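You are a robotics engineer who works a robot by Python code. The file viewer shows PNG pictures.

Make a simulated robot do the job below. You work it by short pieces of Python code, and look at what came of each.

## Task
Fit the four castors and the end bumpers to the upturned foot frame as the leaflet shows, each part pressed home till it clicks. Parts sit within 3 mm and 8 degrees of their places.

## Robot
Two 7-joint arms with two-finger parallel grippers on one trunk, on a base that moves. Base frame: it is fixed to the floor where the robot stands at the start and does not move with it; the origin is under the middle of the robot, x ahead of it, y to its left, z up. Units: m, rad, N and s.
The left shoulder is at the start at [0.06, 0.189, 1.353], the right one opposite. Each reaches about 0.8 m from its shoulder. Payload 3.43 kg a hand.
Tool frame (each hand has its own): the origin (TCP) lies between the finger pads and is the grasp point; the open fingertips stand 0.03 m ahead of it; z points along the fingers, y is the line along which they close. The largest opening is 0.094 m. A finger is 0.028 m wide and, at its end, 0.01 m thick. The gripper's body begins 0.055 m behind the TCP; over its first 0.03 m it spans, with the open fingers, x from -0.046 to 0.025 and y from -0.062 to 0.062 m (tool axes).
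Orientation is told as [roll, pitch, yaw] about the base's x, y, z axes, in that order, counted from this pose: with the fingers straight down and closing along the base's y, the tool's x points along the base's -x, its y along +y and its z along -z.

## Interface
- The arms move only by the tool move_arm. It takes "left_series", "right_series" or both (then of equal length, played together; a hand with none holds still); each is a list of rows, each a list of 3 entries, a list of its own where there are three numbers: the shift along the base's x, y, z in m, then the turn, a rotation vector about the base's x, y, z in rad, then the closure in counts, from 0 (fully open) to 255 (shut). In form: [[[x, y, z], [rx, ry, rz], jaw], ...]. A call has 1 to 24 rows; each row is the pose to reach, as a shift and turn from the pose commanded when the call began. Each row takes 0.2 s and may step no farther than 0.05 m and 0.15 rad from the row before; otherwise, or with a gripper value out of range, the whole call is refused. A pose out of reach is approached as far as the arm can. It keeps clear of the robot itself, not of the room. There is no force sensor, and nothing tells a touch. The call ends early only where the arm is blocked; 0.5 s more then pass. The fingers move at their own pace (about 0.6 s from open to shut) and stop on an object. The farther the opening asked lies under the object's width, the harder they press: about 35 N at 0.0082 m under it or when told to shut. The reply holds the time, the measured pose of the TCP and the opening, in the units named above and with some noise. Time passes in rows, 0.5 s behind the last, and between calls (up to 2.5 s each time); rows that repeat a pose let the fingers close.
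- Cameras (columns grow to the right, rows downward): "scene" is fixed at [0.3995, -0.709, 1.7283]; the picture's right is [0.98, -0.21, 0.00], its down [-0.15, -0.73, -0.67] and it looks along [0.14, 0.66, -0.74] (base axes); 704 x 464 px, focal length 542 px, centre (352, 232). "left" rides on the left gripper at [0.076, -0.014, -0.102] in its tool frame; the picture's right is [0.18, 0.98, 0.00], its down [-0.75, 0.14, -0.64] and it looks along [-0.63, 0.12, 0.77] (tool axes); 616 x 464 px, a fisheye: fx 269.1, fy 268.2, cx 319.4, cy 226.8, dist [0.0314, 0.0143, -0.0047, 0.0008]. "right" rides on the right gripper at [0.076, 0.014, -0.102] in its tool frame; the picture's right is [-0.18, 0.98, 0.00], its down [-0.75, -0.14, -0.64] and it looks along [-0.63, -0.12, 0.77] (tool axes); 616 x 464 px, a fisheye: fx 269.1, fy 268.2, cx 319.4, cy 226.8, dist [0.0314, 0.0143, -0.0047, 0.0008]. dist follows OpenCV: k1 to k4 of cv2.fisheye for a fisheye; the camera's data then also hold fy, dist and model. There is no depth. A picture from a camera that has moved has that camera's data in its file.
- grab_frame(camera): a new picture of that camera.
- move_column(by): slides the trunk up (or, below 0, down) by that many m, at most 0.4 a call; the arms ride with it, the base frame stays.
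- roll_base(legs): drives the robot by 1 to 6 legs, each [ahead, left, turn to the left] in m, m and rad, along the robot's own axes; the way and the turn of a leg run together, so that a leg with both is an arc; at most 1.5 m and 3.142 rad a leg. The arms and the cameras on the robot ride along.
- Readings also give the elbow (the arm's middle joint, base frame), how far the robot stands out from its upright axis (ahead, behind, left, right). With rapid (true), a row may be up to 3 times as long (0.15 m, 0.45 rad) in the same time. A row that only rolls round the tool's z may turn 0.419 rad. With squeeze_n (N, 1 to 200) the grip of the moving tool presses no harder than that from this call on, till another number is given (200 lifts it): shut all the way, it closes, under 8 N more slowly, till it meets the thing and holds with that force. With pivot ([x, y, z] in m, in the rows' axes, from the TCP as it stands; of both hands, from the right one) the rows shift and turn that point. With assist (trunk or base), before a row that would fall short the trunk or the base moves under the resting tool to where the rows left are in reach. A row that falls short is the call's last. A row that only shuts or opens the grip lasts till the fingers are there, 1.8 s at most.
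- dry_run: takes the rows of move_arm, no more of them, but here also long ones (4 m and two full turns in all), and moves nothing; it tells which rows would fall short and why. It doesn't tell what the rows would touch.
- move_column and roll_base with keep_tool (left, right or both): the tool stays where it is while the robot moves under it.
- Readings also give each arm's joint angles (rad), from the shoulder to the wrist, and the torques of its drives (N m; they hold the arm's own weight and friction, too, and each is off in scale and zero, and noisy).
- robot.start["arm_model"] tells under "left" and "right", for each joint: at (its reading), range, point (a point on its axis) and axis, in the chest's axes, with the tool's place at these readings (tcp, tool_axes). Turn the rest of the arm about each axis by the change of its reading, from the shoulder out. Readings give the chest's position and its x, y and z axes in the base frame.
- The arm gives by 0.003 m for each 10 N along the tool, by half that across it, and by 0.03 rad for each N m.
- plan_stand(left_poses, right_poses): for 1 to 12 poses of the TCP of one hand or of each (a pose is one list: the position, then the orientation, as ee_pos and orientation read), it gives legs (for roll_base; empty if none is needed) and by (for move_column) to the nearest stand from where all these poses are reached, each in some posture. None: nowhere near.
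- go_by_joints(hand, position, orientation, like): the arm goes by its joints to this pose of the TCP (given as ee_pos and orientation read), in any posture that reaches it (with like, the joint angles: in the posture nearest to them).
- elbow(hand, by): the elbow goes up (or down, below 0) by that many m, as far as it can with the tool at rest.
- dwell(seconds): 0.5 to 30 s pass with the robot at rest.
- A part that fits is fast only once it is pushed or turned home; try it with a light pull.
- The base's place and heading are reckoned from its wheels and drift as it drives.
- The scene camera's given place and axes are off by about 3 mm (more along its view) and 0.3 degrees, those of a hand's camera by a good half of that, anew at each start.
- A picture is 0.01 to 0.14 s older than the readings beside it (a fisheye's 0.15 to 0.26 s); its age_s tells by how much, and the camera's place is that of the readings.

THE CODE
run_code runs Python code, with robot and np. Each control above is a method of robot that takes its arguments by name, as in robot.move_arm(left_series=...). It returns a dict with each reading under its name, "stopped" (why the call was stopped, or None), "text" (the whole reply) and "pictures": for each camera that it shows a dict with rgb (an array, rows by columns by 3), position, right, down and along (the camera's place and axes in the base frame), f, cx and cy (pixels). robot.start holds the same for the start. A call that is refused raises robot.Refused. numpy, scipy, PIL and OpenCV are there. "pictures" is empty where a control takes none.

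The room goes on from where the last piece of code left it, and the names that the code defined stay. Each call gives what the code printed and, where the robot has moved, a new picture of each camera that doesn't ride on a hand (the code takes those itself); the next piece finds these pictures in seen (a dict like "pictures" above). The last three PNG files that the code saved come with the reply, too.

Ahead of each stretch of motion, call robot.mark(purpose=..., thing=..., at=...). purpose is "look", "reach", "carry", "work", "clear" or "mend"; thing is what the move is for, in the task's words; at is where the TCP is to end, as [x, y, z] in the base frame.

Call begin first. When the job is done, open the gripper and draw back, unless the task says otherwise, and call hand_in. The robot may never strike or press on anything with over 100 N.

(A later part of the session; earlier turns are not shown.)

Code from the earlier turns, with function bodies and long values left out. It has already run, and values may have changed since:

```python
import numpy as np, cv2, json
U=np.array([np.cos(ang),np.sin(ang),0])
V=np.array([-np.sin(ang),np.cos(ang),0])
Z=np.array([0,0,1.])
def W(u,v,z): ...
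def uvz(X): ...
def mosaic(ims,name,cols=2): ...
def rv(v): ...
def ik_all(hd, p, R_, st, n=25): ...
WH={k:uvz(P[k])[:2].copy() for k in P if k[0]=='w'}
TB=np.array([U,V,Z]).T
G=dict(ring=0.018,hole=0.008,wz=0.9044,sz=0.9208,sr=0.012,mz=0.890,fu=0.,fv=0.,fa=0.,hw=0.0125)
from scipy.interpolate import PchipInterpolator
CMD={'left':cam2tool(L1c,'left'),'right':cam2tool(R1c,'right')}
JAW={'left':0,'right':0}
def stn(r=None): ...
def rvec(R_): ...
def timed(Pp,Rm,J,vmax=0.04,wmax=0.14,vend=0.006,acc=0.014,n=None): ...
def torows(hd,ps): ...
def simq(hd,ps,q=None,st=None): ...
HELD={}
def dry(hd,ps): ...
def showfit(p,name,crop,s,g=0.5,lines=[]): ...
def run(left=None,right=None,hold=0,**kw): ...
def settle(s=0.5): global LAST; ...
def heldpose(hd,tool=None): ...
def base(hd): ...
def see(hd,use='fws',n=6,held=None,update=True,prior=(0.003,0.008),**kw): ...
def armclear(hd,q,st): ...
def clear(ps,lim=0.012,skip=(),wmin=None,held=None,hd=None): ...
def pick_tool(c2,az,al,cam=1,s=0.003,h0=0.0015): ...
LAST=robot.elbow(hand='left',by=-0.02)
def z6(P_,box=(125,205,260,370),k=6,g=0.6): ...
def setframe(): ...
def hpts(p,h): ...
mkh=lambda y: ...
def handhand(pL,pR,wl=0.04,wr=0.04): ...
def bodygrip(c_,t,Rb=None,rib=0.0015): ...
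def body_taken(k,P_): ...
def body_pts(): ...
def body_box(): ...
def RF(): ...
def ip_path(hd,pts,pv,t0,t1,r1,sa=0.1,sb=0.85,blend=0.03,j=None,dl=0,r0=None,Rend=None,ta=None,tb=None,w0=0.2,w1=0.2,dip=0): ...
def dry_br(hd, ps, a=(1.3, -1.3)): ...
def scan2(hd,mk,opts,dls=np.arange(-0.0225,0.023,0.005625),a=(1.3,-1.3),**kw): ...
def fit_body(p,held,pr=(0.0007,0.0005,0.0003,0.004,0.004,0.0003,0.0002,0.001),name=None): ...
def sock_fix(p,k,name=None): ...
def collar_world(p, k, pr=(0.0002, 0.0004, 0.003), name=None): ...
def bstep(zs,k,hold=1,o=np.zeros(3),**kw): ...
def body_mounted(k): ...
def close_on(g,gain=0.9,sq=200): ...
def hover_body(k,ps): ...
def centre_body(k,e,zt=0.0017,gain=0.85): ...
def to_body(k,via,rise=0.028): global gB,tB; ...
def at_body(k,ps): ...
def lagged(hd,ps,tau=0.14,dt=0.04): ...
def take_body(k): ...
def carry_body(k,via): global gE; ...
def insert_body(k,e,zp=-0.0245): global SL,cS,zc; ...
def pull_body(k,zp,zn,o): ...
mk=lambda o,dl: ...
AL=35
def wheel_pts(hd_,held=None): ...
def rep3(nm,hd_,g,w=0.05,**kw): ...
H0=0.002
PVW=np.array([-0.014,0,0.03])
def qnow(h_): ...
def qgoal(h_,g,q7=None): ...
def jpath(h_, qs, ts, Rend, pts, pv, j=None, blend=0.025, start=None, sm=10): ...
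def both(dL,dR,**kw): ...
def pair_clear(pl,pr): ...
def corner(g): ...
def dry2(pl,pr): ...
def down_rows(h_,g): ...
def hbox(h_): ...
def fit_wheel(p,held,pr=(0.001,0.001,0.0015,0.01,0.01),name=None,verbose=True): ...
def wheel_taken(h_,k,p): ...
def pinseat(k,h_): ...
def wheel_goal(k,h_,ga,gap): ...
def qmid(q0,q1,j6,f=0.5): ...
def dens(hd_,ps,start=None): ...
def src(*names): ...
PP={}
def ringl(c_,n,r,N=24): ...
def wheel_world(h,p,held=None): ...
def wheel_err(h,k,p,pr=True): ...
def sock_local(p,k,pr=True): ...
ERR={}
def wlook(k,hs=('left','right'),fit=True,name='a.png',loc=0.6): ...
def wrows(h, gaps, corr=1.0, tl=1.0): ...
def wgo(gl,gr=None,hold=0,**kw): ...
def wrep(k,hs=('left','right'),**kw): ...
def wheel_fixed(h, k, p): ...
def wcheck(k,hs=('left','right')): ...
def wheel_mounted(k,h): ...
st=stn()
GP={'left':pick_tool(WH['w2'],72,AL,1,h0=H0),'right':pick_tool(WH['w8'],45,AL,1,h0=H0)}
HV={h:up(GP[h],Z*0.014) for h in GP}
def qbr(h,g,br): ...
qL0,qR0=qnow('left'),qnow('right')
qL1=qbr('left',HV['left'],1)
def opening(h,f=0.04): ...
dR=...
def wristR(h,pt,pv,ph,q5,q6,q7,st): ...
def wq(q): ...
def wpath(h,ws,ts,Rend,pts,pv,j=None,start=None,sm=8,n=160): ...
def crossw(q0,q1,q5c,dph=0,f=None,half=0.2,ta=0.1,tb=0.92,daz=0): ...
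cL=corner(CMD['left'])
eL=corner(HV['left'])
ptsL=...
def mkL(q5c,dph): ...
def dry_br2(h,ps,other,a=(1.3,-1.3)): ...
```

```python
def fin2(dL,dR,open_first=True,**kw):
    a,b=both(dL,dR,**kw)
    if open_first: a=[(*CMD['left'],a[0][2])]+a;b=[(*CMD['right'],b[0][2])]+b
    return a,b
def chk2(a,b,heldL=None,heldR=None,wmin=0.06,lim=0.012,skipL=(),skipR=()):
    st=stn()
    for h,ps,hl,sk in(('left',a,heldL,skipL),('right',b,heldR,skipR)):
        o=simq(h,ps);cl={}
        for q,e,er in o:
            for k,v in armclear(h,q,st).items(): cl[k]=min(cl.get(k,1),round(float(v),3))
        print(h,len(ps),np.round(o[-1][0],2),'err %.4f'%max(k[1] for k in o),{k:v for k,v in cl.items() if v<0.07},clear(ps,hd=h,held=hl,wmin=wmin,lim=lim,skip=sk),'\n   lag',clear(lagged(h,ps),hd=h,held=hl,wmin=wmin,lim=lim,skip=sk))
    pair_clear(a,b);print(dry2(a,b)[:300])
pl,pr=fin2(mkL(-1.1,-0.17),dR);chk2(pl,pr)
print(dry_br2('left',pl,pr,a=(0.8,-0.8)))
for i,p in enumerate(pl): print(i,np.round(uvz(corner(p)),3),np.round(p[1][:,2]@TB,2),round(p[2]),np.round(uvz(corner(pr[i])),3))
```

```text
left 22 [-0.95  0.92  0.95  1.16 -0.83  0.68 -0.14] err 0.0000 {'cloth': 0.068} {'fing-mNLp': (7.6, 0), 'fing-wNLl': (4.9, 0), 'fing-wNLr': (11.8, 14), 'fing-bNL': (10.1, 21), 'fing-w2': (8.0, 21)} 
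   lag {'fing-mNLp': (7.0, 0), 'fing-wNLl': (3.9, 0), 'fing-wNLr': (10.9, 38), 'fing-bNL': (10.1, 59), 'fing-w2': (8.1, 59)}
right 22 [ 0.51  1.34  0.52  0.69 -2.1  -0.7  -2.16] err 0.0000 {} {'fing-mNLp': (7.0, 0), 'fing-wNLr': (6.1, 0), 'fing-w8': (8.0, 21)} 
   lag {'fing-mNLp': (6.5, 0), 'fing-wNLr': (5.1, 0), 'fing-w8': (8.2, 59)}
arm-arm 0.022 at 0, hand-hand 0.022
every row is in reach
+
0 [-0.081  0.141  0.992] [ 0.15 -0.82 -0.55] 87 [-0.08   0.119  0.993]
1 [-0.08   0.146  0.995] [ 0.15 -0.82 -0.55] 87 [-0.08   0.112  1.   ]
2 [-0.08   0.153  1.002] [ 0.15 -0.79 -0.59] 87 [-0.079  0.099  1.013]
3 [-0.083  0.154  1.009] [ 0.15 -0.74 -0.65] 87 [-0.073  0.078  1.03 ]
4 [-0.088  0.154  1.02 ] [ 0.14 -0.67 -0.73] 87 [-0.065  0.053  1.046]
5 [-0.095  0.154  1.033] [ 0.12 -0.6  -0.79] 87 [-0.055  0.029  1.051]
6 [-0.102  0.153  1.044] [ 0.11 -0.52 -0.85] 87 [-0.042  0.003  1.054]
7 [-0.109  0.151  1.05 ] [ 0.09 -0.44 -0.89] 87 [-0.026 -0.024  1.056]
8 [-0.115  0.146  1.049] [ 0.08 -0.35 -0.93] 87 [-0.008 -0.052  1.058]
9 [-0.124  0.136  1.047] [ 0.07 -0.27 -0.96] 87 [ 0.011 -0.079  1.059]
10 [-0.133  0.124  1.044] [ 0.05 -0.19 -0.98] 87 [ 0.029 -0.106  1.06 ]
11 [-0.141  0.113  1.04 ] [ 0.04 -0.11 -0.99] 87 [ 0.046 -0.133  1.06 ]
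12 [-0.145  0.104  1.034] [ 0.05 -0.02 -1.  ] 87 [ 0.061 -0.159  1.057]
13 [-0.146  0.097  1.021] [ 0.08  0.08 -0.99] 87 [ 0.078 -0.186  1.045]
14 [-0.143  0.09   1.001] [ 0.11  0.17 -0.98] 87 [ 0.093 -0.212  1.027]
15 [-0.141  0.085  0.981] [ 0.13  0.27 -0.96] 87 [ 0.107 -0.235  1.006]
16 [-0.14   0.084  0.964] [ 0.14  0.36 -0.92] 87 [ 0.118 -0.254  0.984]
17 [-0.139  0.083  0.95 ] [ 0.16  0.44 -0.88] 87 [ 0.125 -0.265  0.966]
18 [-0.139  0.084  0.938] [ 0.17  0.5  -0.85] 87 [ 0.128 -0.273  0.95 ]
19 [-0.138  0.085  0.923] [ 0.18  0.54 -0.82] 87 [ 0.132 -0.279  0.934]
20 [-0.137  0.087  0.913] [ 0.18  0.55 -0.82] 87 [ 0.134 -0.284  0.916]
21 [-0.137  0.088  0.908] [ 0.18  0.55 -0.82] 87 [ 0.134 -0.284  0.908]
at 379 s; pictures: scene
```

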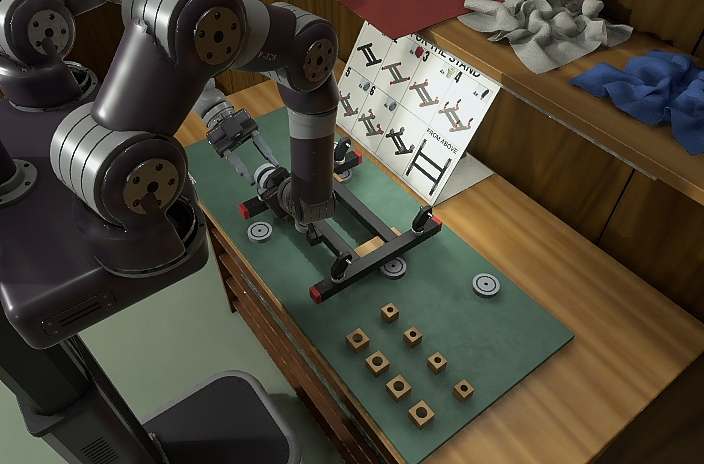

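```python
def leave_and_reach(pl,pr,thing,nxt,h='left'):
    robot.mark(purpose='clear',thing=thing,at=list(map(float,CMD[h][0])))
    run(left=pl and pl[:1],right=pr and pr[:1])
    robot.mark(purpose='reach',thing=nxt,at=list(map(float,GP[h][0])))
    run(left=pl and pl[1:],right=pr and pr[1:]);settle(0.5)
leave_and_reach(pl,pr,'wheels of the near-left castor','two wheels for the near-right castor')
for h in('left','right'): PP[h]=see(h,update=False)
mosaic([showfit(PP[h],None,(120,40,520,340),2.3,g=0.6) for h in('left','right')],'a.png',2)
```

```text
left t=379.8 uvz [-0.0817  0.1733  0.9967] read-cmd mm [ 0.8 -0.5 -0.1] mrad [4. 2. 1.] w 0.0623 q [ 0.39  1.42 -0.05  2.07 -1.58 -0.96 -0.67] chest z 1.3564
right t=379.8 uvz [-0.0808  0.0829  0.9977] read-cmd mm [ 0.3 -3.9 -0.3] mrad [-3. -8. -1.] w 0.0619 q [-0.21  0.78  1.13  1.32 -1.14 -1.03 -0.42] chest z 1.3564
left t=385.1 uvz [-0.1367  0.0832  0.9401] read-cmd mm [ 1.9  1.1 -0.7] mrad [6. 2. 0.] w 0.0623 q [-0.94  1.47 -0.18  1.95  2.07 -0.56 -2.99] chest z 1.3568
right t=385.1 uvz [ 0.1317 -0.2916  0.9432] read-cmd mm [ 1.7 -3.5  2.4] mrad [ 6. -1.  8.] w 0.0619 q [ 0.51  1.28  0.75  0.44 -2.19 -0.75 -2.05] chest z 1.3568
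  locate bot 42/45 top 64/94 w2 52/52 w2o 15/17 w4 14/14 xbot 14/18 xtop 79/93 | med 0.20 sd [0.08 0.08 0.34 0.95 1.35 1.36] frame [-1.27  0.41  1.94]
  seen-cmd mm [ 1.65  2.38 -0.31] mrad [ 4. -1. -3.] | seen-read [-0.3  1.5  0.2] [-2. -2. -1.]
  locate bot 50/52 top 112/123 w7 47/47 w7b 14/14 w7o 25/25 w8 52/52 w8o 20/20 xbot 1/4 xtop 36/36 | med 0.16 sd [0.09 0.13 0.39 2.8  1.63 0.7 ] frame [ 0.01  0.38 -0.6 ]
  seen-cmd mm [ 0.29 -1.34  1.63] mrad [ 7. -4.  1.] | seen-read [-1.7  1.8 -0.7] [ 1. -3. -7.]
at 386 s; pictures: scene, a.png
```

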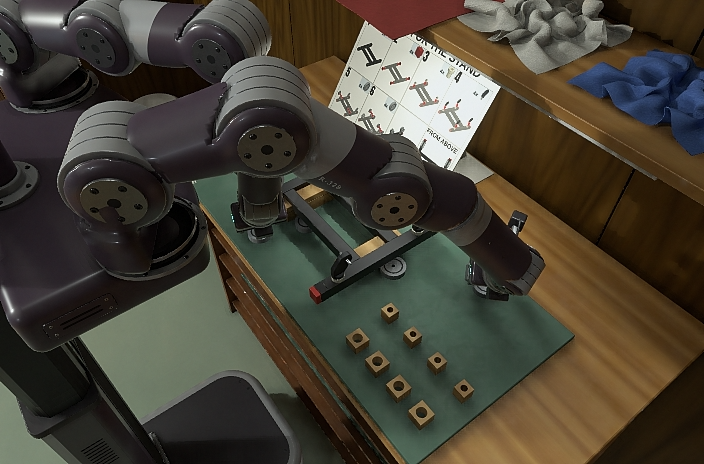

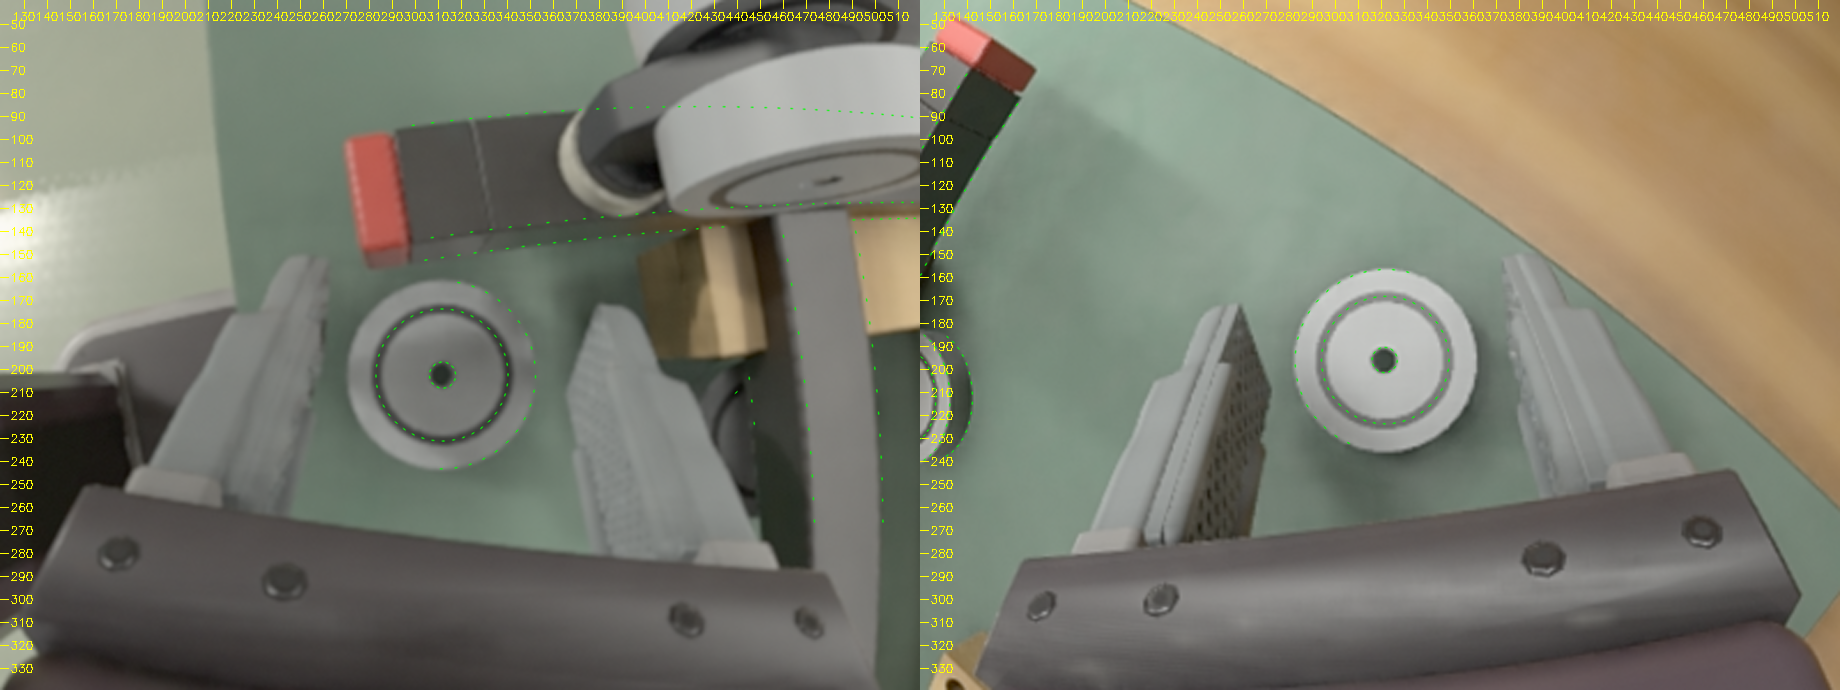

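```python
setframe()
for h in('left','right'): CMD[h]=PP[h]['tool']
dl_,dr_=down_rows('left',GP['left']),down_rows('right',GP['right'])
print(dry2(dl_,dr_));print([(t[2],np.round(t[1],2).tolist()) for t in ik_all('left',*GP['left'],stn()) if t[1][5]<0])
for az in(62,66,69):
    g=pick_tool(WH['w2'],az,AL,1,h0=H0);print(az,[(t[2],np.round(t[1][6],2).tolist()) for t in ik_all('left',*g,stn()) if t[1][5]<0],dry('left',down_rows('left',g))[:60],clear(down_rows('left',g)[:-1],hd='left'))
```

```text
every row is in reach
[(np.float64(157.5), [-0.94, 0.77, 1.64, 0.35, 2.5, -0.89, 2.73]), (np.float64(160.0), [-0.94, 0.77, 1.56, 0.46, 2.48, -0.85, 2.77]), (np.float64(162.5), [-0.94, 0.78, 1.48, 0.58, 2.45, -0.82, 2.8]), (np.float64(165.0), [-0.94, 0.81, 1.39, 0.69, 2.42, -0.79, 2.84]), (np.float64(167.5), [-0.94, 0.83, 1.29, 0.8, 2.39, -0.75, 2.89]), (np.float64(170.0), [-0.94, 0.87, 1.18, 0.91, 2.36, -0.72, 2.93]), (np.float64(172.5), [-0.94, 0.92, 1.07, 1.03, 2.32, -0.69, 2.98])]
62 [(np.float64(162.5), 2.76), (np.float64(165.0), 2.81), (np.float64(167.5), 2.86), (np.float64(170.0), 2.91), (np.float64(172.5), 2.96), (np.float64(185.0), -2.99), (np.float64(187.5), -2.92), (np.float64(190.0), -2.84), (np.float64(190.0), -2.84)] every row is in reach {'fing-bNL': (5.6, 0), 'fing-mat': (2.0, 3), 'fing-w2': (7.0, 0)}
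66 [(np.float64(160.0), 2.74), (np.float64(162.5), 2.78), (np.float64(165.0), 2.82), (np.float64(167.5), 2.87), (np.float64(170.0), 2.92), (np.float64(172.5), 2.97), (np.float64(185.0), -3.0), (np.float64(187.5), -2.92)] every row is in reach {'fing-bNL': (7.4, 0), 'fing-mat': (2.0, 3), 'fing-w2': (7.0, 0)}
69 [(np.float64(160.0), 2.75), (np.float64(162.5), 2.79), (np.float64(165.0), 2.83), (np.float64(167.5), 2.88), (np.float64(170.0), 2.92), (np.float64(172.5), 2.97), (np.float64(185.0), -3.0)] every row is in reach {'fing-bNL': (8.6, 0), 'fing-mat': (2.0, 3), 'fing-w2': (7.0, 0)}
at 386 s; pictures: scene
```

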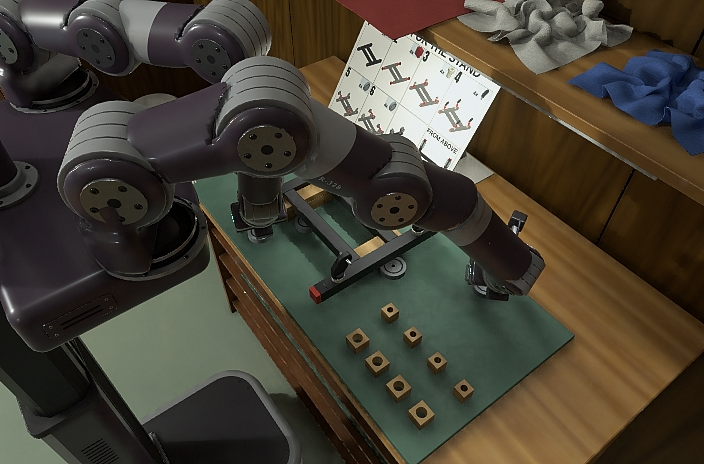

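```python
GP['left']=pick_tool(WH['w2'],67,AL,1,h0=0.0028)
run(left=down_rows('left',GP['left']),right=down_rows('right',GP['right']),squeeze_n=200)
settle(0.5)
for h,k in(('left','w2'),('right','w8')):
    PP[h]=see(h,update=False);print(LAST[h+'_gripper_width']);wheel_taken(h,k,PP[h])
mosaic([z6(PP[h],(120,300,230,410),4.5,0.6) for h in('left','right')],'a.png',2)
```

```text
left t=388.3 uvz [-0.1401  0.0817  0.9291] read-cmd mm [-0.8 -0.6  1.5] mrad [9. 5. 5.] w 0.0476 q [-0.97  1.5  -0.16  1.93  1.98 -0.56 -2.95] chest z 1.3568
right t=388.3 uvz [ 0.1306 -0.2893  0.9261] read-cmd mm [ 0.6 -1.1 -0.7] mrad [-8.  9.  8.] w 0.0477 q [ 0.51  1.35  0.71  0.41 -2.2  -0.74 -2.04] chest z 1.3568
  locate bot 20/36 top 55/82 w2 47/52 w2o 15/15 w5 13/14 xbot 31/32 xtop 86/107 | med 0.30 sd [0.07 0.07 0.25 1.04 1.17 1.8 ] frame [-0.25 -0.14  9.15]
  seen-cmd mm [-0.51 -1.07  0.63] mrad [ 8. -1.  7.] | seen-read [ 0.3 -0.5 -1. ] [-1. -7.  4.]
0.0476
  wheel fit [-0.09 -0.03 -0.29 -0.69  0.78] sd [0.04 0.06 0.22 9.65 9.34] 88 98 | corner over inner face 3.5, behind centre 4.2, y 0.0
  locate bot 45/47 top 90/96 w7 49/49 w7b 14/14 w7o 25/25 w8 45/52 w8o 12/15 xtop 9/9 | med 0.18 sd [0.09 0.09 0.39 2.71 1.85 0.68] frame [-0.36  0.61  6.02]
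  seen-cmd mm [-0.55 -1.06  0.93] mrad [-17.  -1.   2.] | seen-read [-1.2  0.4  1.8] [ -9. -10.  -6.]
0.0477
  wheel fit [ 0.18  0.99  2.88 -7.98 -1.11] sd [0.04 0.05 0.21 9.66 9.41] 99 100 | corner over inner face -0.1, behind centre 4.1, y 0.4
at 389 s; pictures: scene, a.png
```

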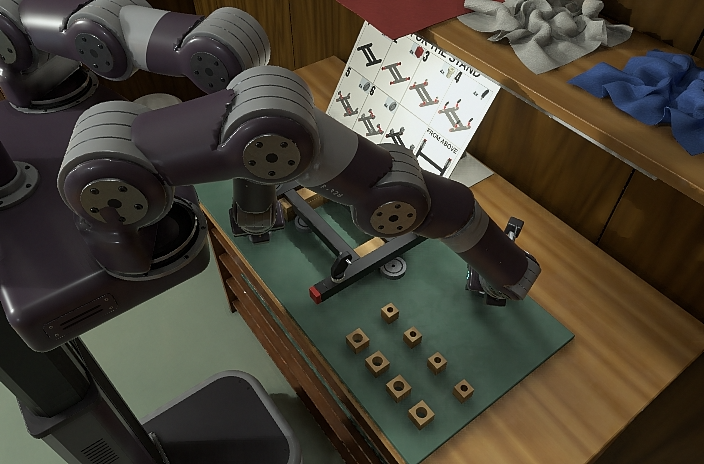

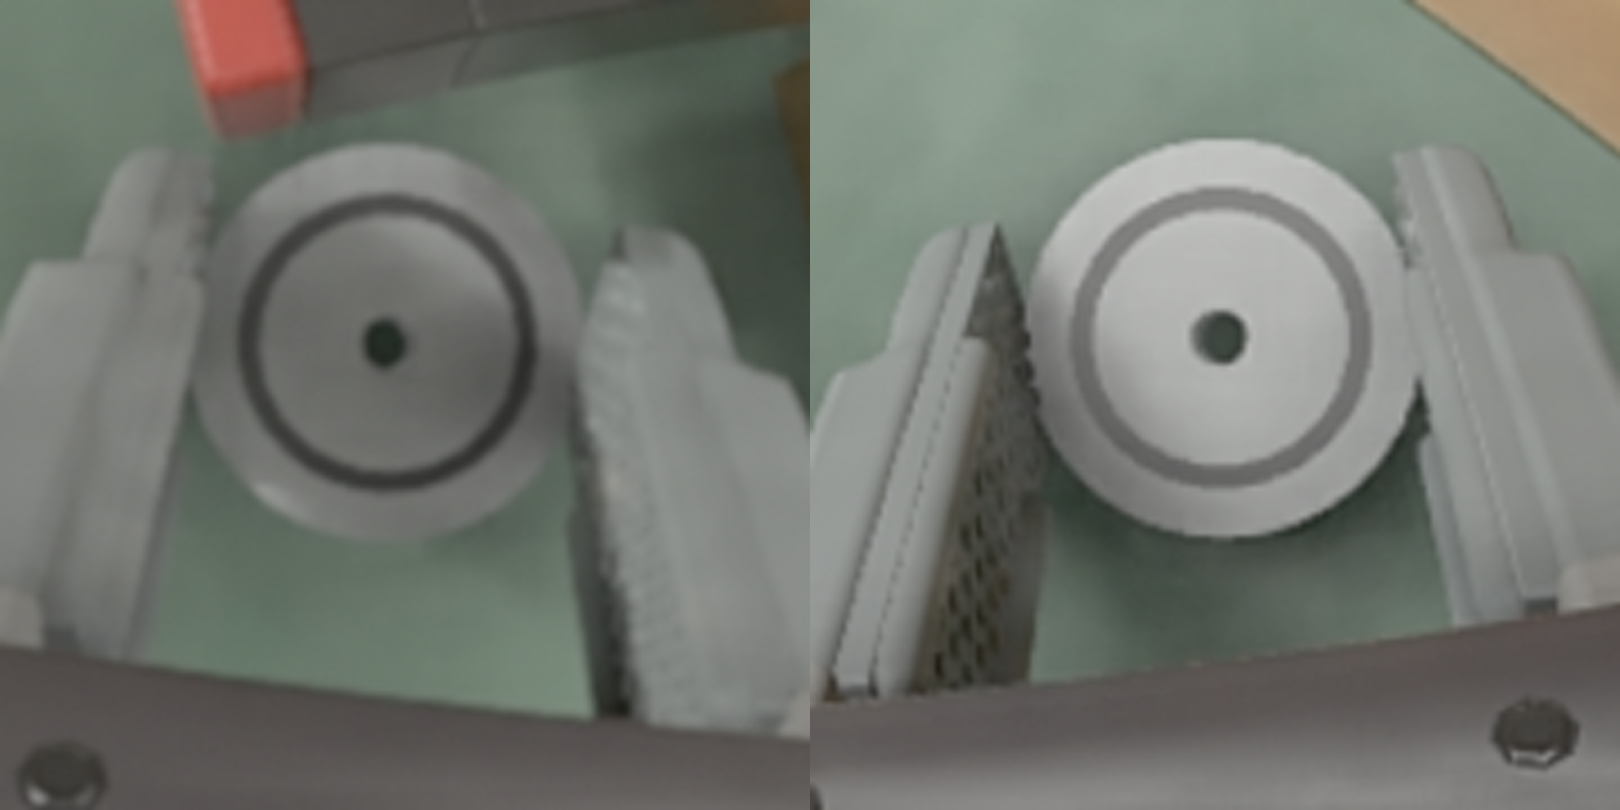

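```python
setframe();print(G['fu'],G['fv'],G['fa'])
GM={h:wheel_goal('NR',h,15,0.018) for h in('left','right')}
q0={h:qnow(h) for h in GM};q1={h:qgoal(h,GM[h]) for h in GM};print({h:np.round(q1[h],2) for h in GM})
def carry_dense(h,k,mids,j6=-0.5,ta=0.1,tb=0.88,g1=0.026,lift=0.028,dlift=np.zeros(3),qm=None,f1=0.88):
    pv=HELD[h][0];c0=heldpose(h)[0];s,n=pinseat(k,h);e=GM[h][0]+GM[h][1]@pv
    pts=[(0.1,c0+Z*lift+dlift)]+mids+[(f1,s+n*g1+Z*0.003),(1,e)]
    return jpath(h,[q0[h],qmid(q0[h],q1[h],j6) if qm is None else qm,q1[h]],[ta,(ta+tb)/2,tb],GM[h][1],pts,pv)
dL=carry_dense('left','NR',[(0.3,W(-0.135,0.05,0.975)),(0.55,W(-0.105,-0.025,1.005)),(0.74,W(-0.083,-0.075,1.0))],j6=-0.45,dlift=-V*0.008,g1=0.024)
dR=carry_dense('right','NR',[(0.35,W(0.07,-0.265,0.985)),(0.65,W(-0.045,-0.215,1.0))],j6=-0.8,g1=0.03)
pl,pr=both(dL,dR);chk2(pl,pr,wheel_pts('left'),wheel_pts('right'),wmin=0.048,lim=0.015)
for i,(p,o) in enumerate(zip(pl,simq('left',pl))): print(i,np.round(uvz(heldpose('left',p[:2])[0]),3),np.round(p[1][:,2]@TB,2),np.round(o[0],2),round(armclear('left',o[0],stn())['chest']*1e3),np.round(uvz(heldpose('right',pr[i][:2])[0]),3))
```

```text
-0.001463514925063332 0.0007181746421124533 0.0015936848595996104
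{'left': array([-0.49,  1.04,  0.64,  1.59, -0.83, -1.06, -0.44]), 'right': array([ 0.68,  1.04,  0.68,  1.38, -2.12, -1.01, -0.27])}
left 21 [-0.5   1.01  0.71  1.54 -0.84 -1.05 -0.42] err 0.0000 {'chest': 0.065} {'fing-t1': (12.1, 0), 'fing-bNL': (3.8, 0), 'fing-mat': (10.1, 0), 'held-t1': (8.6, 1), 'held-bNL': (8.7, 1), 'held-mat': (6.4, 0), 'cam-wNLr': (10.2, 16), 'cam-mNLa': (13.8, 18), 'held-mNRa': (11.9, 20), 'held-mNRc': (14.8, 20)} 
   lag {'fing-t1': (11.9, 3), 'fing-bNL': (3.4, 3), 'fing-mat': (4.2, 0), 'held-mat': (0.6, 0), 'held-t1': (7.1, 4), 'held-bNL': (7.3, 4), 'cam-wNLr': (8.8, 44), 'cam-mNLa': (13.9, 48), 'held-mNRa': (12.0, 56), 'held-mNRc': (15.0, 56)}
right 21 [ 0.68  1.09  0.59  1.44 -2.11 -1.   -0.29] err 0.0000 {} {'fing-mat': (14.0, 0), 'held-mat': (13.5, 0), 'held-mNRa': (11.3, 20), 'held-mNRc': (13.9, 20)} 
   lag {'fing-mat': (4.6, 0), 'held-mat': (4.1, 0), 'held-mNRa': (11.5, 56), 'held-mNRc': (14.2, 56)}
arm-arm 0.050 at 20, hand-hand 0.049
every row is in reach
0 [-0.136  0.089  0.899] [ 0.22  0.53 -0.82] [-0.97  1.45 -0.09  1.91  1.96 -0.55 -2.94] 99 [ 0.137 -0.282  0.906]
1 [-0.136  0.084  0.914] [ 0.23  0.53 -0.82] [-0.97  1.39 -0.06  1.92  1.99 -0.56 -2.96] 98 [ 0.136 -0.282  0.928]
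2 [-0.136  0.076  0.934] [ 0.27  0.47 -0.84] [-1.    1.28 -0.    1.99  1.84 -0.53 -2.78] 87 [ 0.129 -0.281  0.942]
3 [-0.136  0.067  0.953] [ 0.32  0.4  -0.86] [-1.01  1.15  0.1   2.05  1.62 -0.51 -2.52] 74 [ 0.118 -0.278  0.955]
4 [-0.136  0.055  0.97 ] [ 0.36  0.31 -0.88] [-1.02  1.03  0.21  2.08  1.41 -0.49 -2.28] 66 [ 0.103 -0.275  0.968]
5 [-0.133  0.041  0.982] [ 0.37  0.22 -0.9 ] [-1.01  0.92  0.31  2.08  1.21 -0.48 -2.08] 65 [ 0.087 -0.271  0.978]
6 [-0.125  0.021  0.993] [ 0.37  0.12 -0.92] [-0.98  0.82  0.38  2.05  1.04 -0.45 -1.94] 73 [ 0.071 -0.266  0.985]
7 [-0.115 -0.002  1.001] [ 0.36  0.03 -0.93] [-0.94  0.75  0.44  2.01  0.88 -0.4  -1.81] 87 [ 0.056 -0.259  0.988]
8 [-0.107 -0.02   1.005] [ 0.39 -0.07 -0.92] [-0.92  0.69  0.55  1.95  0.68 -0.44 -1.61] 88 [ 0.039 -0.252  0.992]
9 [-0.102 -0.033  1.005] [ 0.42 -0.16 -0.89] [-0.91  0.65  0.65  1.9   0.49 -0.52 -1.41] 86 [ 0.02  -0.244  0.995]
10 [-0.096 -0.044  1.004] [ 0.43 -0.25 -0.87] [-0.88  0.65  0.72  1.87  0.31 -0.61 -1.25] 88 [ 0.    -0.235  0.997]
11 [-0.091 -0.055  1.003] [ 0.43 -0.34 -0.83] [-0.84  0.66  0.76  1.83  0.14 -0.69 -1.11] 94 [-0.018 -0.227  0.999]
12 [-0.087 -0.065  1.002] [ 0.42 -0.43 -0.8 ] [-0.79  0.68  0.79  1.8  -0.02 -0.77 -1.  ] 101 [-0.034 -0.22   1.   ]
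13 [-0.084 -0.073  1.   ] [ 0.39 -0.52 -0.76] [-0.73  0.72  0.8   1.77 -0.17 -0.85 -0.9 ] 111 [-0.046 -0.214  1.   ]
14 [-0.082 -0.08   0.999] [ 0.35 -0.59 -0.72] [-0.67  0.76  0.8   1.73 -0.32 -0.91 -0.8 ] 122 [-0.057 -0.207  0.999]
15 [-0.081 -0.087  0.996] [ 0.31 -0.66 -0.68] [-0.62  0.82  0.79  1.69 -0.46 -0.96 -0.71] 134 [-0.065 -0.196  0.997]
16 [-0.08  -0.093  0.994] [ 0.26 -0.72 -0.64] [-0.57  0.88  0.77  1.64 -0.6  -1.   -0.61] 147 [-0.072 -0.184  0.995]
17 [-0.079 -0.097  0.992] [ 0.21 -0.77 -0.61] [-0.53  0.93  0.75  1.6  -0.71 -1.02 -0.53] 158 [-0.076 -0.174  0.993]
18 [-0.079 -0.1    0.991] [ 0.18 -0.8  -0.58] [-0.5   0.97  0.73  1.57 -0.79 -1.04 -0.47] 166 [-0.078 -0.167  0.991]
19 [-0.079 -0.102  0.99 ] [ 0.15 -0.81 -0.56] [-0.49  1.    0.71  1.55 -0.84 -1.05 -0.43] 172 [-0.079 -0.16   0.99 ]
20 [-0.079 -0.106  0.988] [ 0.15 -0.81 -0.56] [-0.5   1.01  0.71  1.54 -0.84 -1.05 -0.42] 172 [-0.079 -0.153  0.988]
at 389 s; pictures: scene
```

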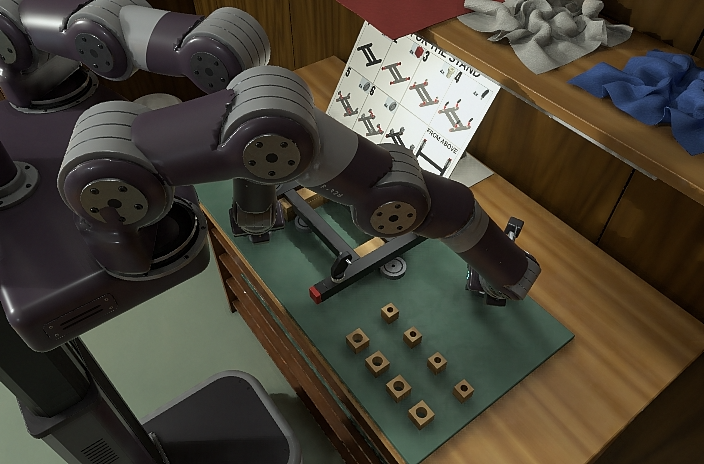

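```python
dL=carry_dense('left','NR',[(0.3,W(-0.138,0.042,0.975)),(0.55,W(-0.105,-0.03,1.005)),(0.74,W(-0.083,-0.083,1.0))],j6=-0.45,dlift=-V*0.017-U*0.004,g1=0.0205,ta=0.05,tb=0.9)
pl,pr=both(dL,dR);chk2(pl,pr,wheel_pts('left'),wheel_pts('right'),wmin=0.048,lim=0.015)
print(np.round([o[0][6] for o in simq('left',pl)],2))
```

```text
left 21 [-0.5   1.01  0.7   1.54 -0.84 -1.05 -0.42] err 0.0000 {'chest': 0.061} {'fing-t1': (13.8, 0), 'fing-bNL': (6.3, 0), 'fing-mat': (9.0, 0), 'held-t1': (13.1, 0), 'held-bNL': (13.2, 0), 'held-mat': (5.3, 0), 'held-mNRa': (11.9, 20), 'held-mNRc': (14.8, 20)} 
   lag {'fing-t1': (13.8, 2), 'fing-bNL': (6.5, 3), 'fing-mat': (4.1, 0), 'held-mat': (0.4, 0), 'held-t1': (11.4, 4), 'held-bNL': (11.6, 4), 'held-mNRa': (11.9, 56), 'held-mNRc': (14.9, 56)}
right 21 [ 0.68  1.09  0.59  1.44 -2.11 -1.   -0.29] err 0.0000 {} {'fing-mat': (14.0, 0), 'held-mat': (13.5, 0), 'held-mNRa': (11.3, 20), 'held-mNRc': (13.9, 20)} 
   lag {'fing-mat': (4.6, 0), 'held-mat': (4.1, 0), 'held-mNRa': (11.5, 56), 'held-mNRc': (14.2, 56)}
arm-arm 0.050 at 20, hand-hand 0.049
every row is in reach
[-2.94 -2.89 -2.68 -2.42 -2.2  -2.01 -1.88 -1.76 -1.57 -1.39 -1.23 -1.1  -0.98 -0.88 -0.78 -0.69 -0.6  -0.53 -0.47 -0.43 -0.42]
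at 389 s; pictures: scene
```

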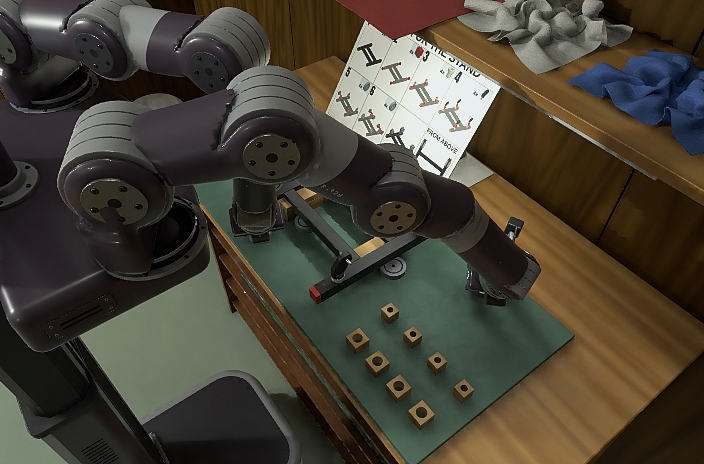

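```python
robot.mark(purpose='carry',thing='two wheels to the near-right castor',at=list(map(float,GM['left'][0])))
run(left=pl,right=pr);settle(0.5)
def arrive(k):
    for h in('left','right'):
        if h not in HELD: continue
        p=see(h,held=hbox(h),update=False);HELD[h],_=fit_wheel(p,HELD[h],pr=(0.001,0.001,0.0015,0.005,0.005))
    wlook(k,tuple(h for h in('left','right') if h in HELD),loc=0)
arrive('NR')
```

```text
left t=393.6 uvz [-0.0815 -0.0706  0.9971] read-cmd mm [ 0.2 -0.4 -0.4] mrad [ 5.  5. -4.] w 0.0474 q [-0.5   1.34  0.1   1.92 -0.79 -1.12 -0.51] chest z 1.3619
right t=393.6 uvz [-0.0798 -0.1872  0.9949] read-cmd mm [ 0.5 -2.  -2.2] mrad [11. -7.  7.] w 0.0477 q [ 0.69  1.02  0.8   1.25 -2.15 -1.04 -0.25] chest z 1.3619
  locate bot 18/18 top 83/115 xbot 9/18 xtop 54/77 | med 0.19 sd [0.81 0.89 0.15 1.62 0.8  3.98] frame [-1.37  0.74  1.4 ]
  seen-cmd mm [-1.65 -0.3   0.27] mrad [7. 3. 1.] | seen-read [-0.9 -0.   0.4] [ 2. -3.  5.]
  wheel fit [-0.15  0.17 -0.19 -0.39  0.07] sd [0.04 0.06 0.23 4.96 4.92] 78 98 | corner over inner face 3.6, behind centre 4.3, y 0.2
  locate bot 41/42 hold 10/10 top 128/143 w7 40/40 w7b 13/13 w7o 36/36 xbot 11/16 xtop 86/94 | med 0.14 sd [0.19 0.19 0.11 0.65 1.01 1.55] frame [-0.81  0.69  3.54]
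  seen-cmd mm [ 0.25  0.75 -1.2 ] mrad [12. -5.  9.] | seen-read [-0.   2.4  0.8] [1. 1. 2.]
  wheel fit [ 0.08 -0.33  0.56  0.04 -0.13] sd [0.07 0.15 0.37 5.   4.99] 23 100 | corner over inner face -0.6, behind centre 4.0, y 0.1
  seen-cmd mm [-0.91 -0.22  0.34] mrad [6. 3. 2.] | seen-read [-0.2  0.1  0.5] [ 1. -2.  6.]
  wheel fit [ 0.    0.01 -0.   -0.17  0.01] sd [0.04 0.06 0.22 2.99 2.98] 81 98 | corner over inner face 3.6, behind centre 4.3, y 0.2
  socket local [ 0.22 -0.    0.4 ] dr -0.06 47 48
  => left du -1.51 dz 0.14 gap 17.69 tilt [7. 0. 0.] w 0.0474
  seen-cmd mm [ 0.2   0.8  -1.24] mrad [12. -6.  9.] | seen-read [-0.1  2.4  0.7] [1. 1. 2.]
  wheel fit [-0.03 -0.14 -0.21  0.03 -0.05] sd [0.06 0.12 0.3  3.   3.  ] 28 100 | corner over inner face -0.4, behind centre 4.0, y -0.1
  socket local [-1.   -0.03  0.47] dr -0.50 44 48
  => right du -0.76 dz -0.94 gap 17.36 tilt [12. -0.  6.] w 0.0477
at 394 s; pictures: scene, a.png
```

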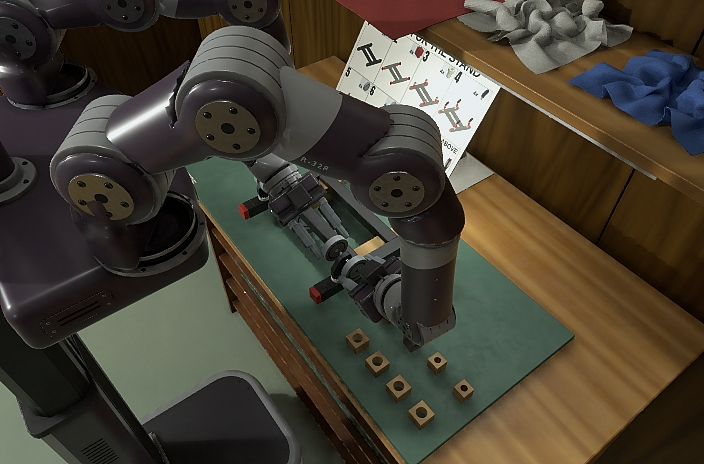

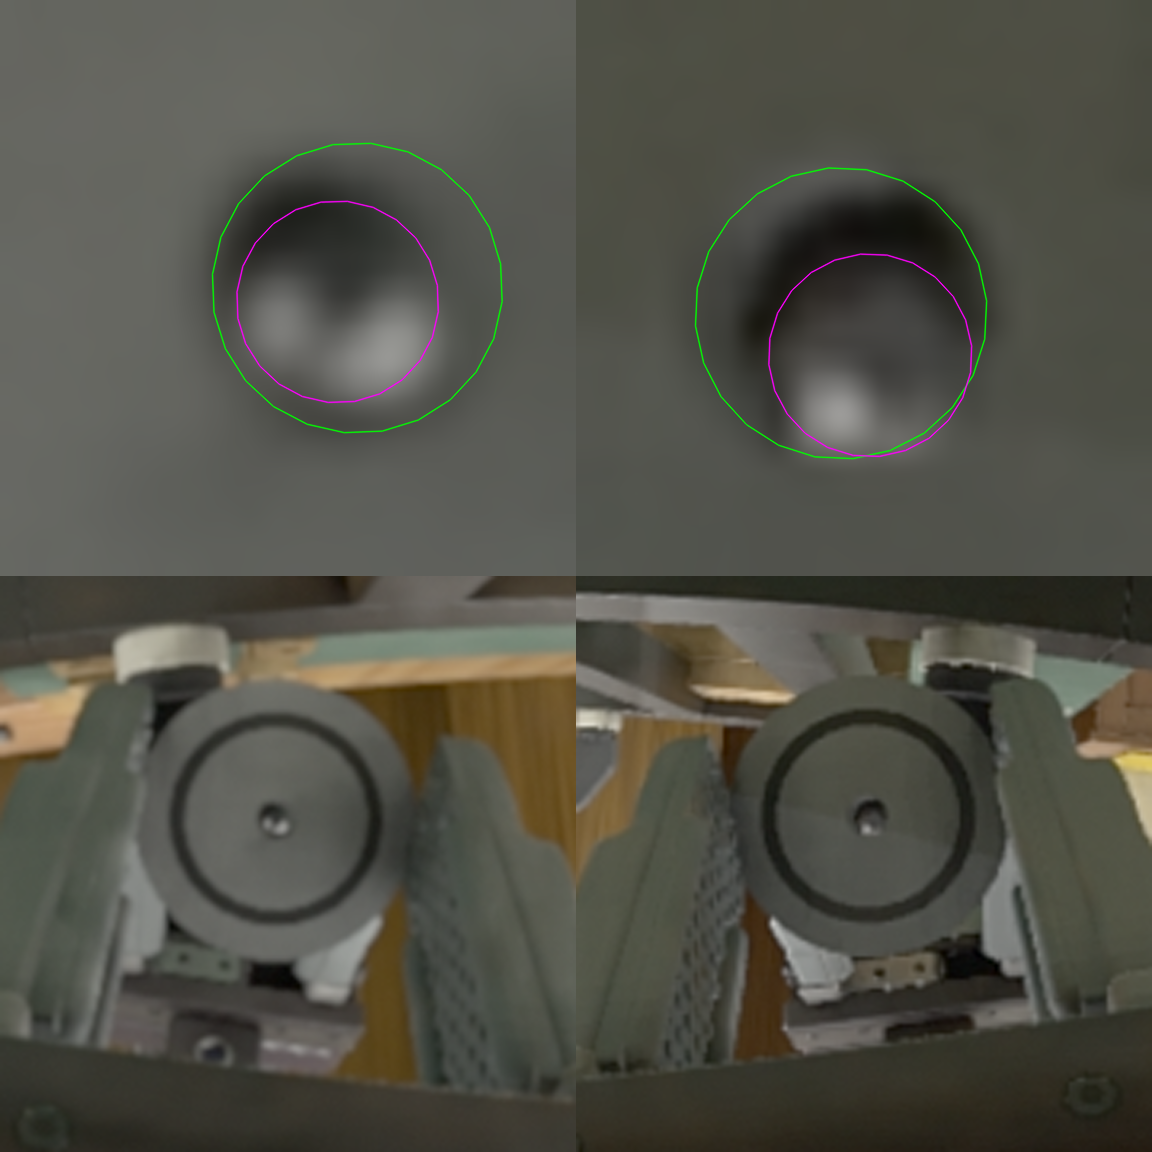

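```python
def centre(k,corr=0.85):
    hs=tuple(h for h in('left','right') if h in HELD)
    run(**{h:wrows(h,[max(0.0137,ERR[h][0]@ERR[h][2]*0.5+0.0068),0.0139,0.0135],corr=corr,tl=0.7) for h in hs});settle(0.5);wlook(k,hs,loc=0)
centre('NR')
```

```text
left t=394.9 uvz [-0.0809 -0.0753  0.9973] read-cmd mm [-0.6 -1.   0.1] mrad [10.  6. -3.] w 0.0474 q [-0.52  1.34  0.1   1.92 -0.79 -1.12 -0.5 ] chest z 1.3619
right t=394.9 uvz [-0.0779 -0.1817  0.9967] read-cmd mm [ 2.  -0.4 -1.5] mrad [10. -3.  5.] w 0.0477 q [ 0.68  1.    0.81  1.26 -2.13 -1.02 -0.25] chest z 1.3619
  seen-cmd mm [-1.93  1.05 -0.14] mrad [12.  3.  7.] | seen-read [-1.3  1.8 -0.2] [ 2. -2. 10.]
  wheel fit [-0.   -0.04  0.01 -0.11 -0.03] sd [0.04 0.06 0.22 2.99 2.98] 77 98 | corner over inner face 3.6, behind centre 4.3, y 0.1
  socket local [-0.89  0.    0.59] dr 0.04 45 48
  => left du -1.48 dz -0.56 gap 14.83 tilt [7. 0. 4.] w 0.0474
  seen-cmd mm [ 0.89  1.02 -0.53] mrad [10. -2.  9.] | seen-read [-0.7  1.3  0.6] [0. 4. 7.]
  wheel fit [-0.03 -0.1  -0.22 -0.02 -0.05] sd [0.06 0.12 0.3  3.   3.  ] 26 100 | corner over inner face -0.2, behind centre 4.1, y -0.2
  socket local [-0.62 -0.02  0.4 ] dr -0.60 48 48
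  => right du 1.11 dz 0.55 gap 13.16 tilt [2. 0. 3.] w 0.0477
at 395 s; pictures: scene, a.png
```

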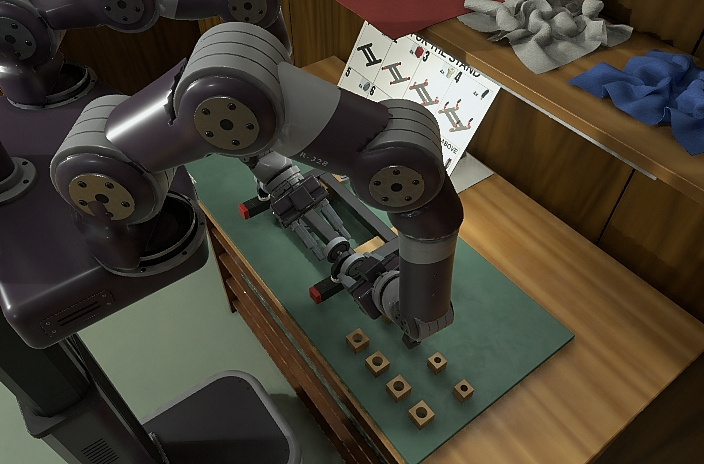

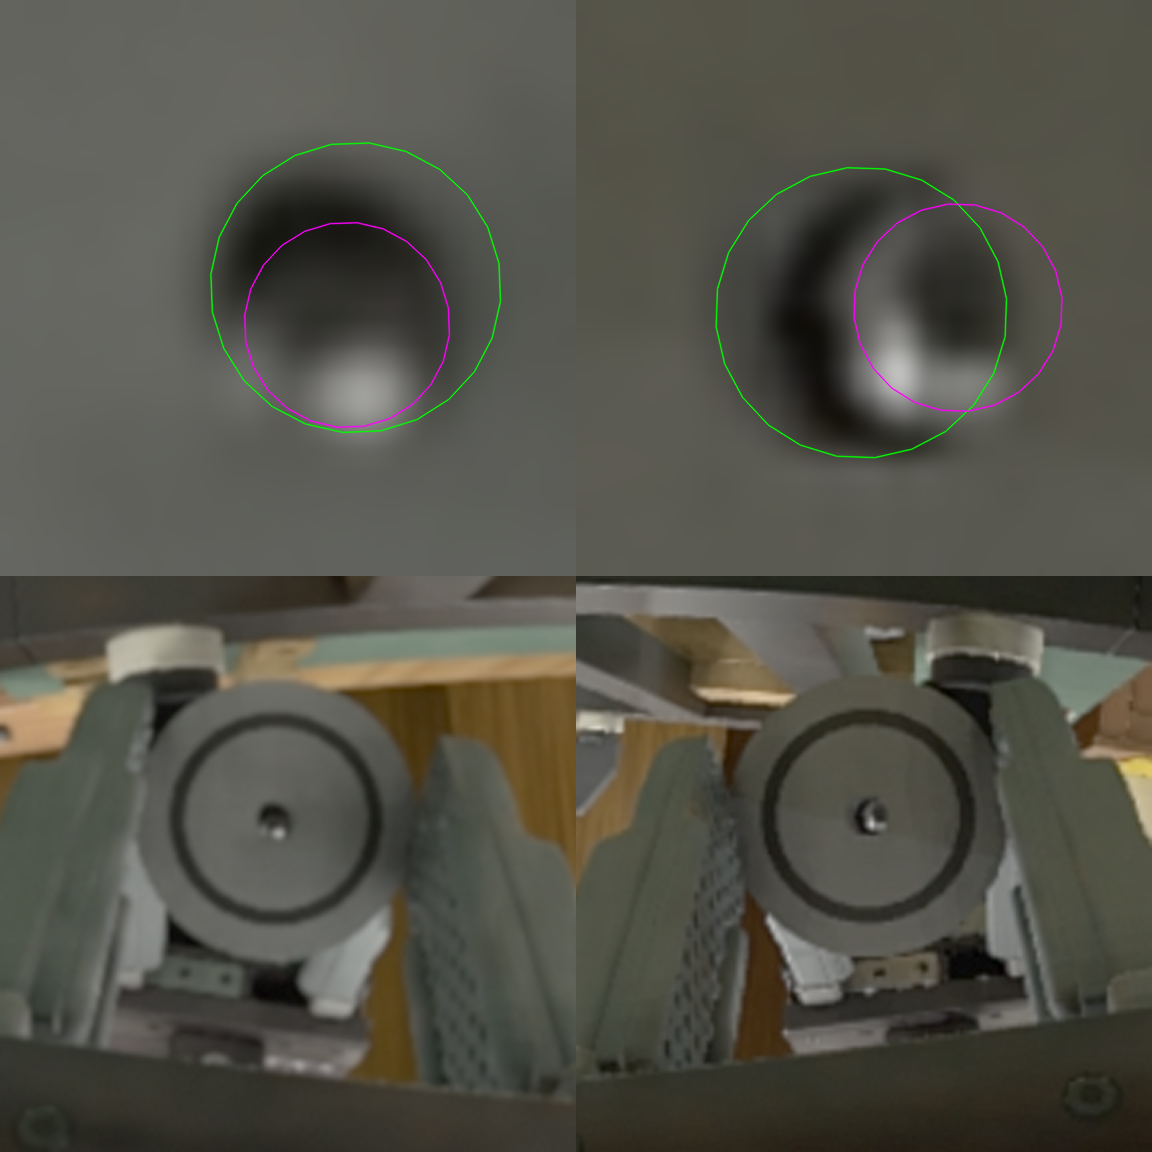

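```python
def seterr(h,du,dz):
    e,w,n=ERR[h];ERR[h]=(n*(e@n)+RF()[:,0]*du*1e-3+Z*dz*1e-3,w,n)
def wenter(k,corr=0.8):
    hs=tuple(h for h in('left','right') if h in HELD)
    for h in hs: base(h)
    robot.mark(purpose='work',thing='wheels onto the axle pins of the castor',at=list(map(float,wrows(hs[0],[0.0])[0][0])))
    run(**{h:wrows(h,[min(0.013,ERR[h][0]@ERR[h][2]-0.0005),0.0118,0.0102,0.0085,0.007],corr=corr,tl=0.3) for h in hs});settle(0.5);wrep(k,hs,loc=0)
seterr('left',-0.8,-0.7);seterr('right',0.8,0.45)
wenter('NR')
```

```text
left t=396.8 uvz [-0.0821 -0.0821  0.9975] read-cmd mm [-2.5  0.1 -0.2] mrad [ 1.  4. -7.] w 0.0474 q [-0.53  1.35  0.09  1.9  -0.79 -1.12 -0.48] chest z 1.3619
right t=396.8 uvz [-0.0795 -0.1752  0.9973] read-cmd mm [ 1.1 -0.1 -0.6] mrad [10. -5.  6.] w 0.0477 q [ 0.66  0.99  0.82  1.27 -2.11 -1.02 -0.26] chest z 1.3619
   defl uvz mm [-1.7  1.1 -0.5] mrad [-9. -1. -5.] w 0.0474 dtau [-0.4 -0.   0.2 -0.  -0.   0.  -0. ]
left F [-0.4 -0.6 -0.2]
   defl uvz mm [-0.6  0.4  0.7] mrad [0. 3. 7.] w 0.0477 dtau [-0.1 -0.5 -0.5 -0.6  0.4  0.1 -0. ]
right F [ 2.1  0.3 -0.7]
  seen-cmd mm [-2.81 -0.06 -0.49] mrad [6. 1. 1.] | seen-read [-0.4 -0.3 -0.2] [ 4. -4.  9.]
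  wheel fit [-0.05 -0.1   0.12 -0.08 -0.12] sd [0.04 0.07 0.24 2.99 2.98] 64 98 | corner over inner face 3.5, behind centre 4.4, y 0.0
  socket local [-0.63  0.01  0.01] dr 0.01 32 48
  => left du -1.74 dz -0.33 gap 6.00 tilt [-1. -0. -3.] w 0.0474
  seen-cmd mm [ 0.96  1.17 -0.84] mrad [11. -2. 11.] | seen-read [ 0.1  1.  -0.4] [1. 0. 2.]
  wheel fit [ 0.15  0.36  0.56 -0.13  0.39] sd [0.06 0.11 0.29 3.   2.99] 31 100 | corner over inner face -0.8, behind centre 3.9, y 0.2
  socket local [-0.64 -0.02  0.46] dr 0.25 40 48
  => right du -0.68 dz -0.06 gap 7.38 tilt [2. 0. 2.] w 0.0477
at 397 s; pictures: scene, a.png
```

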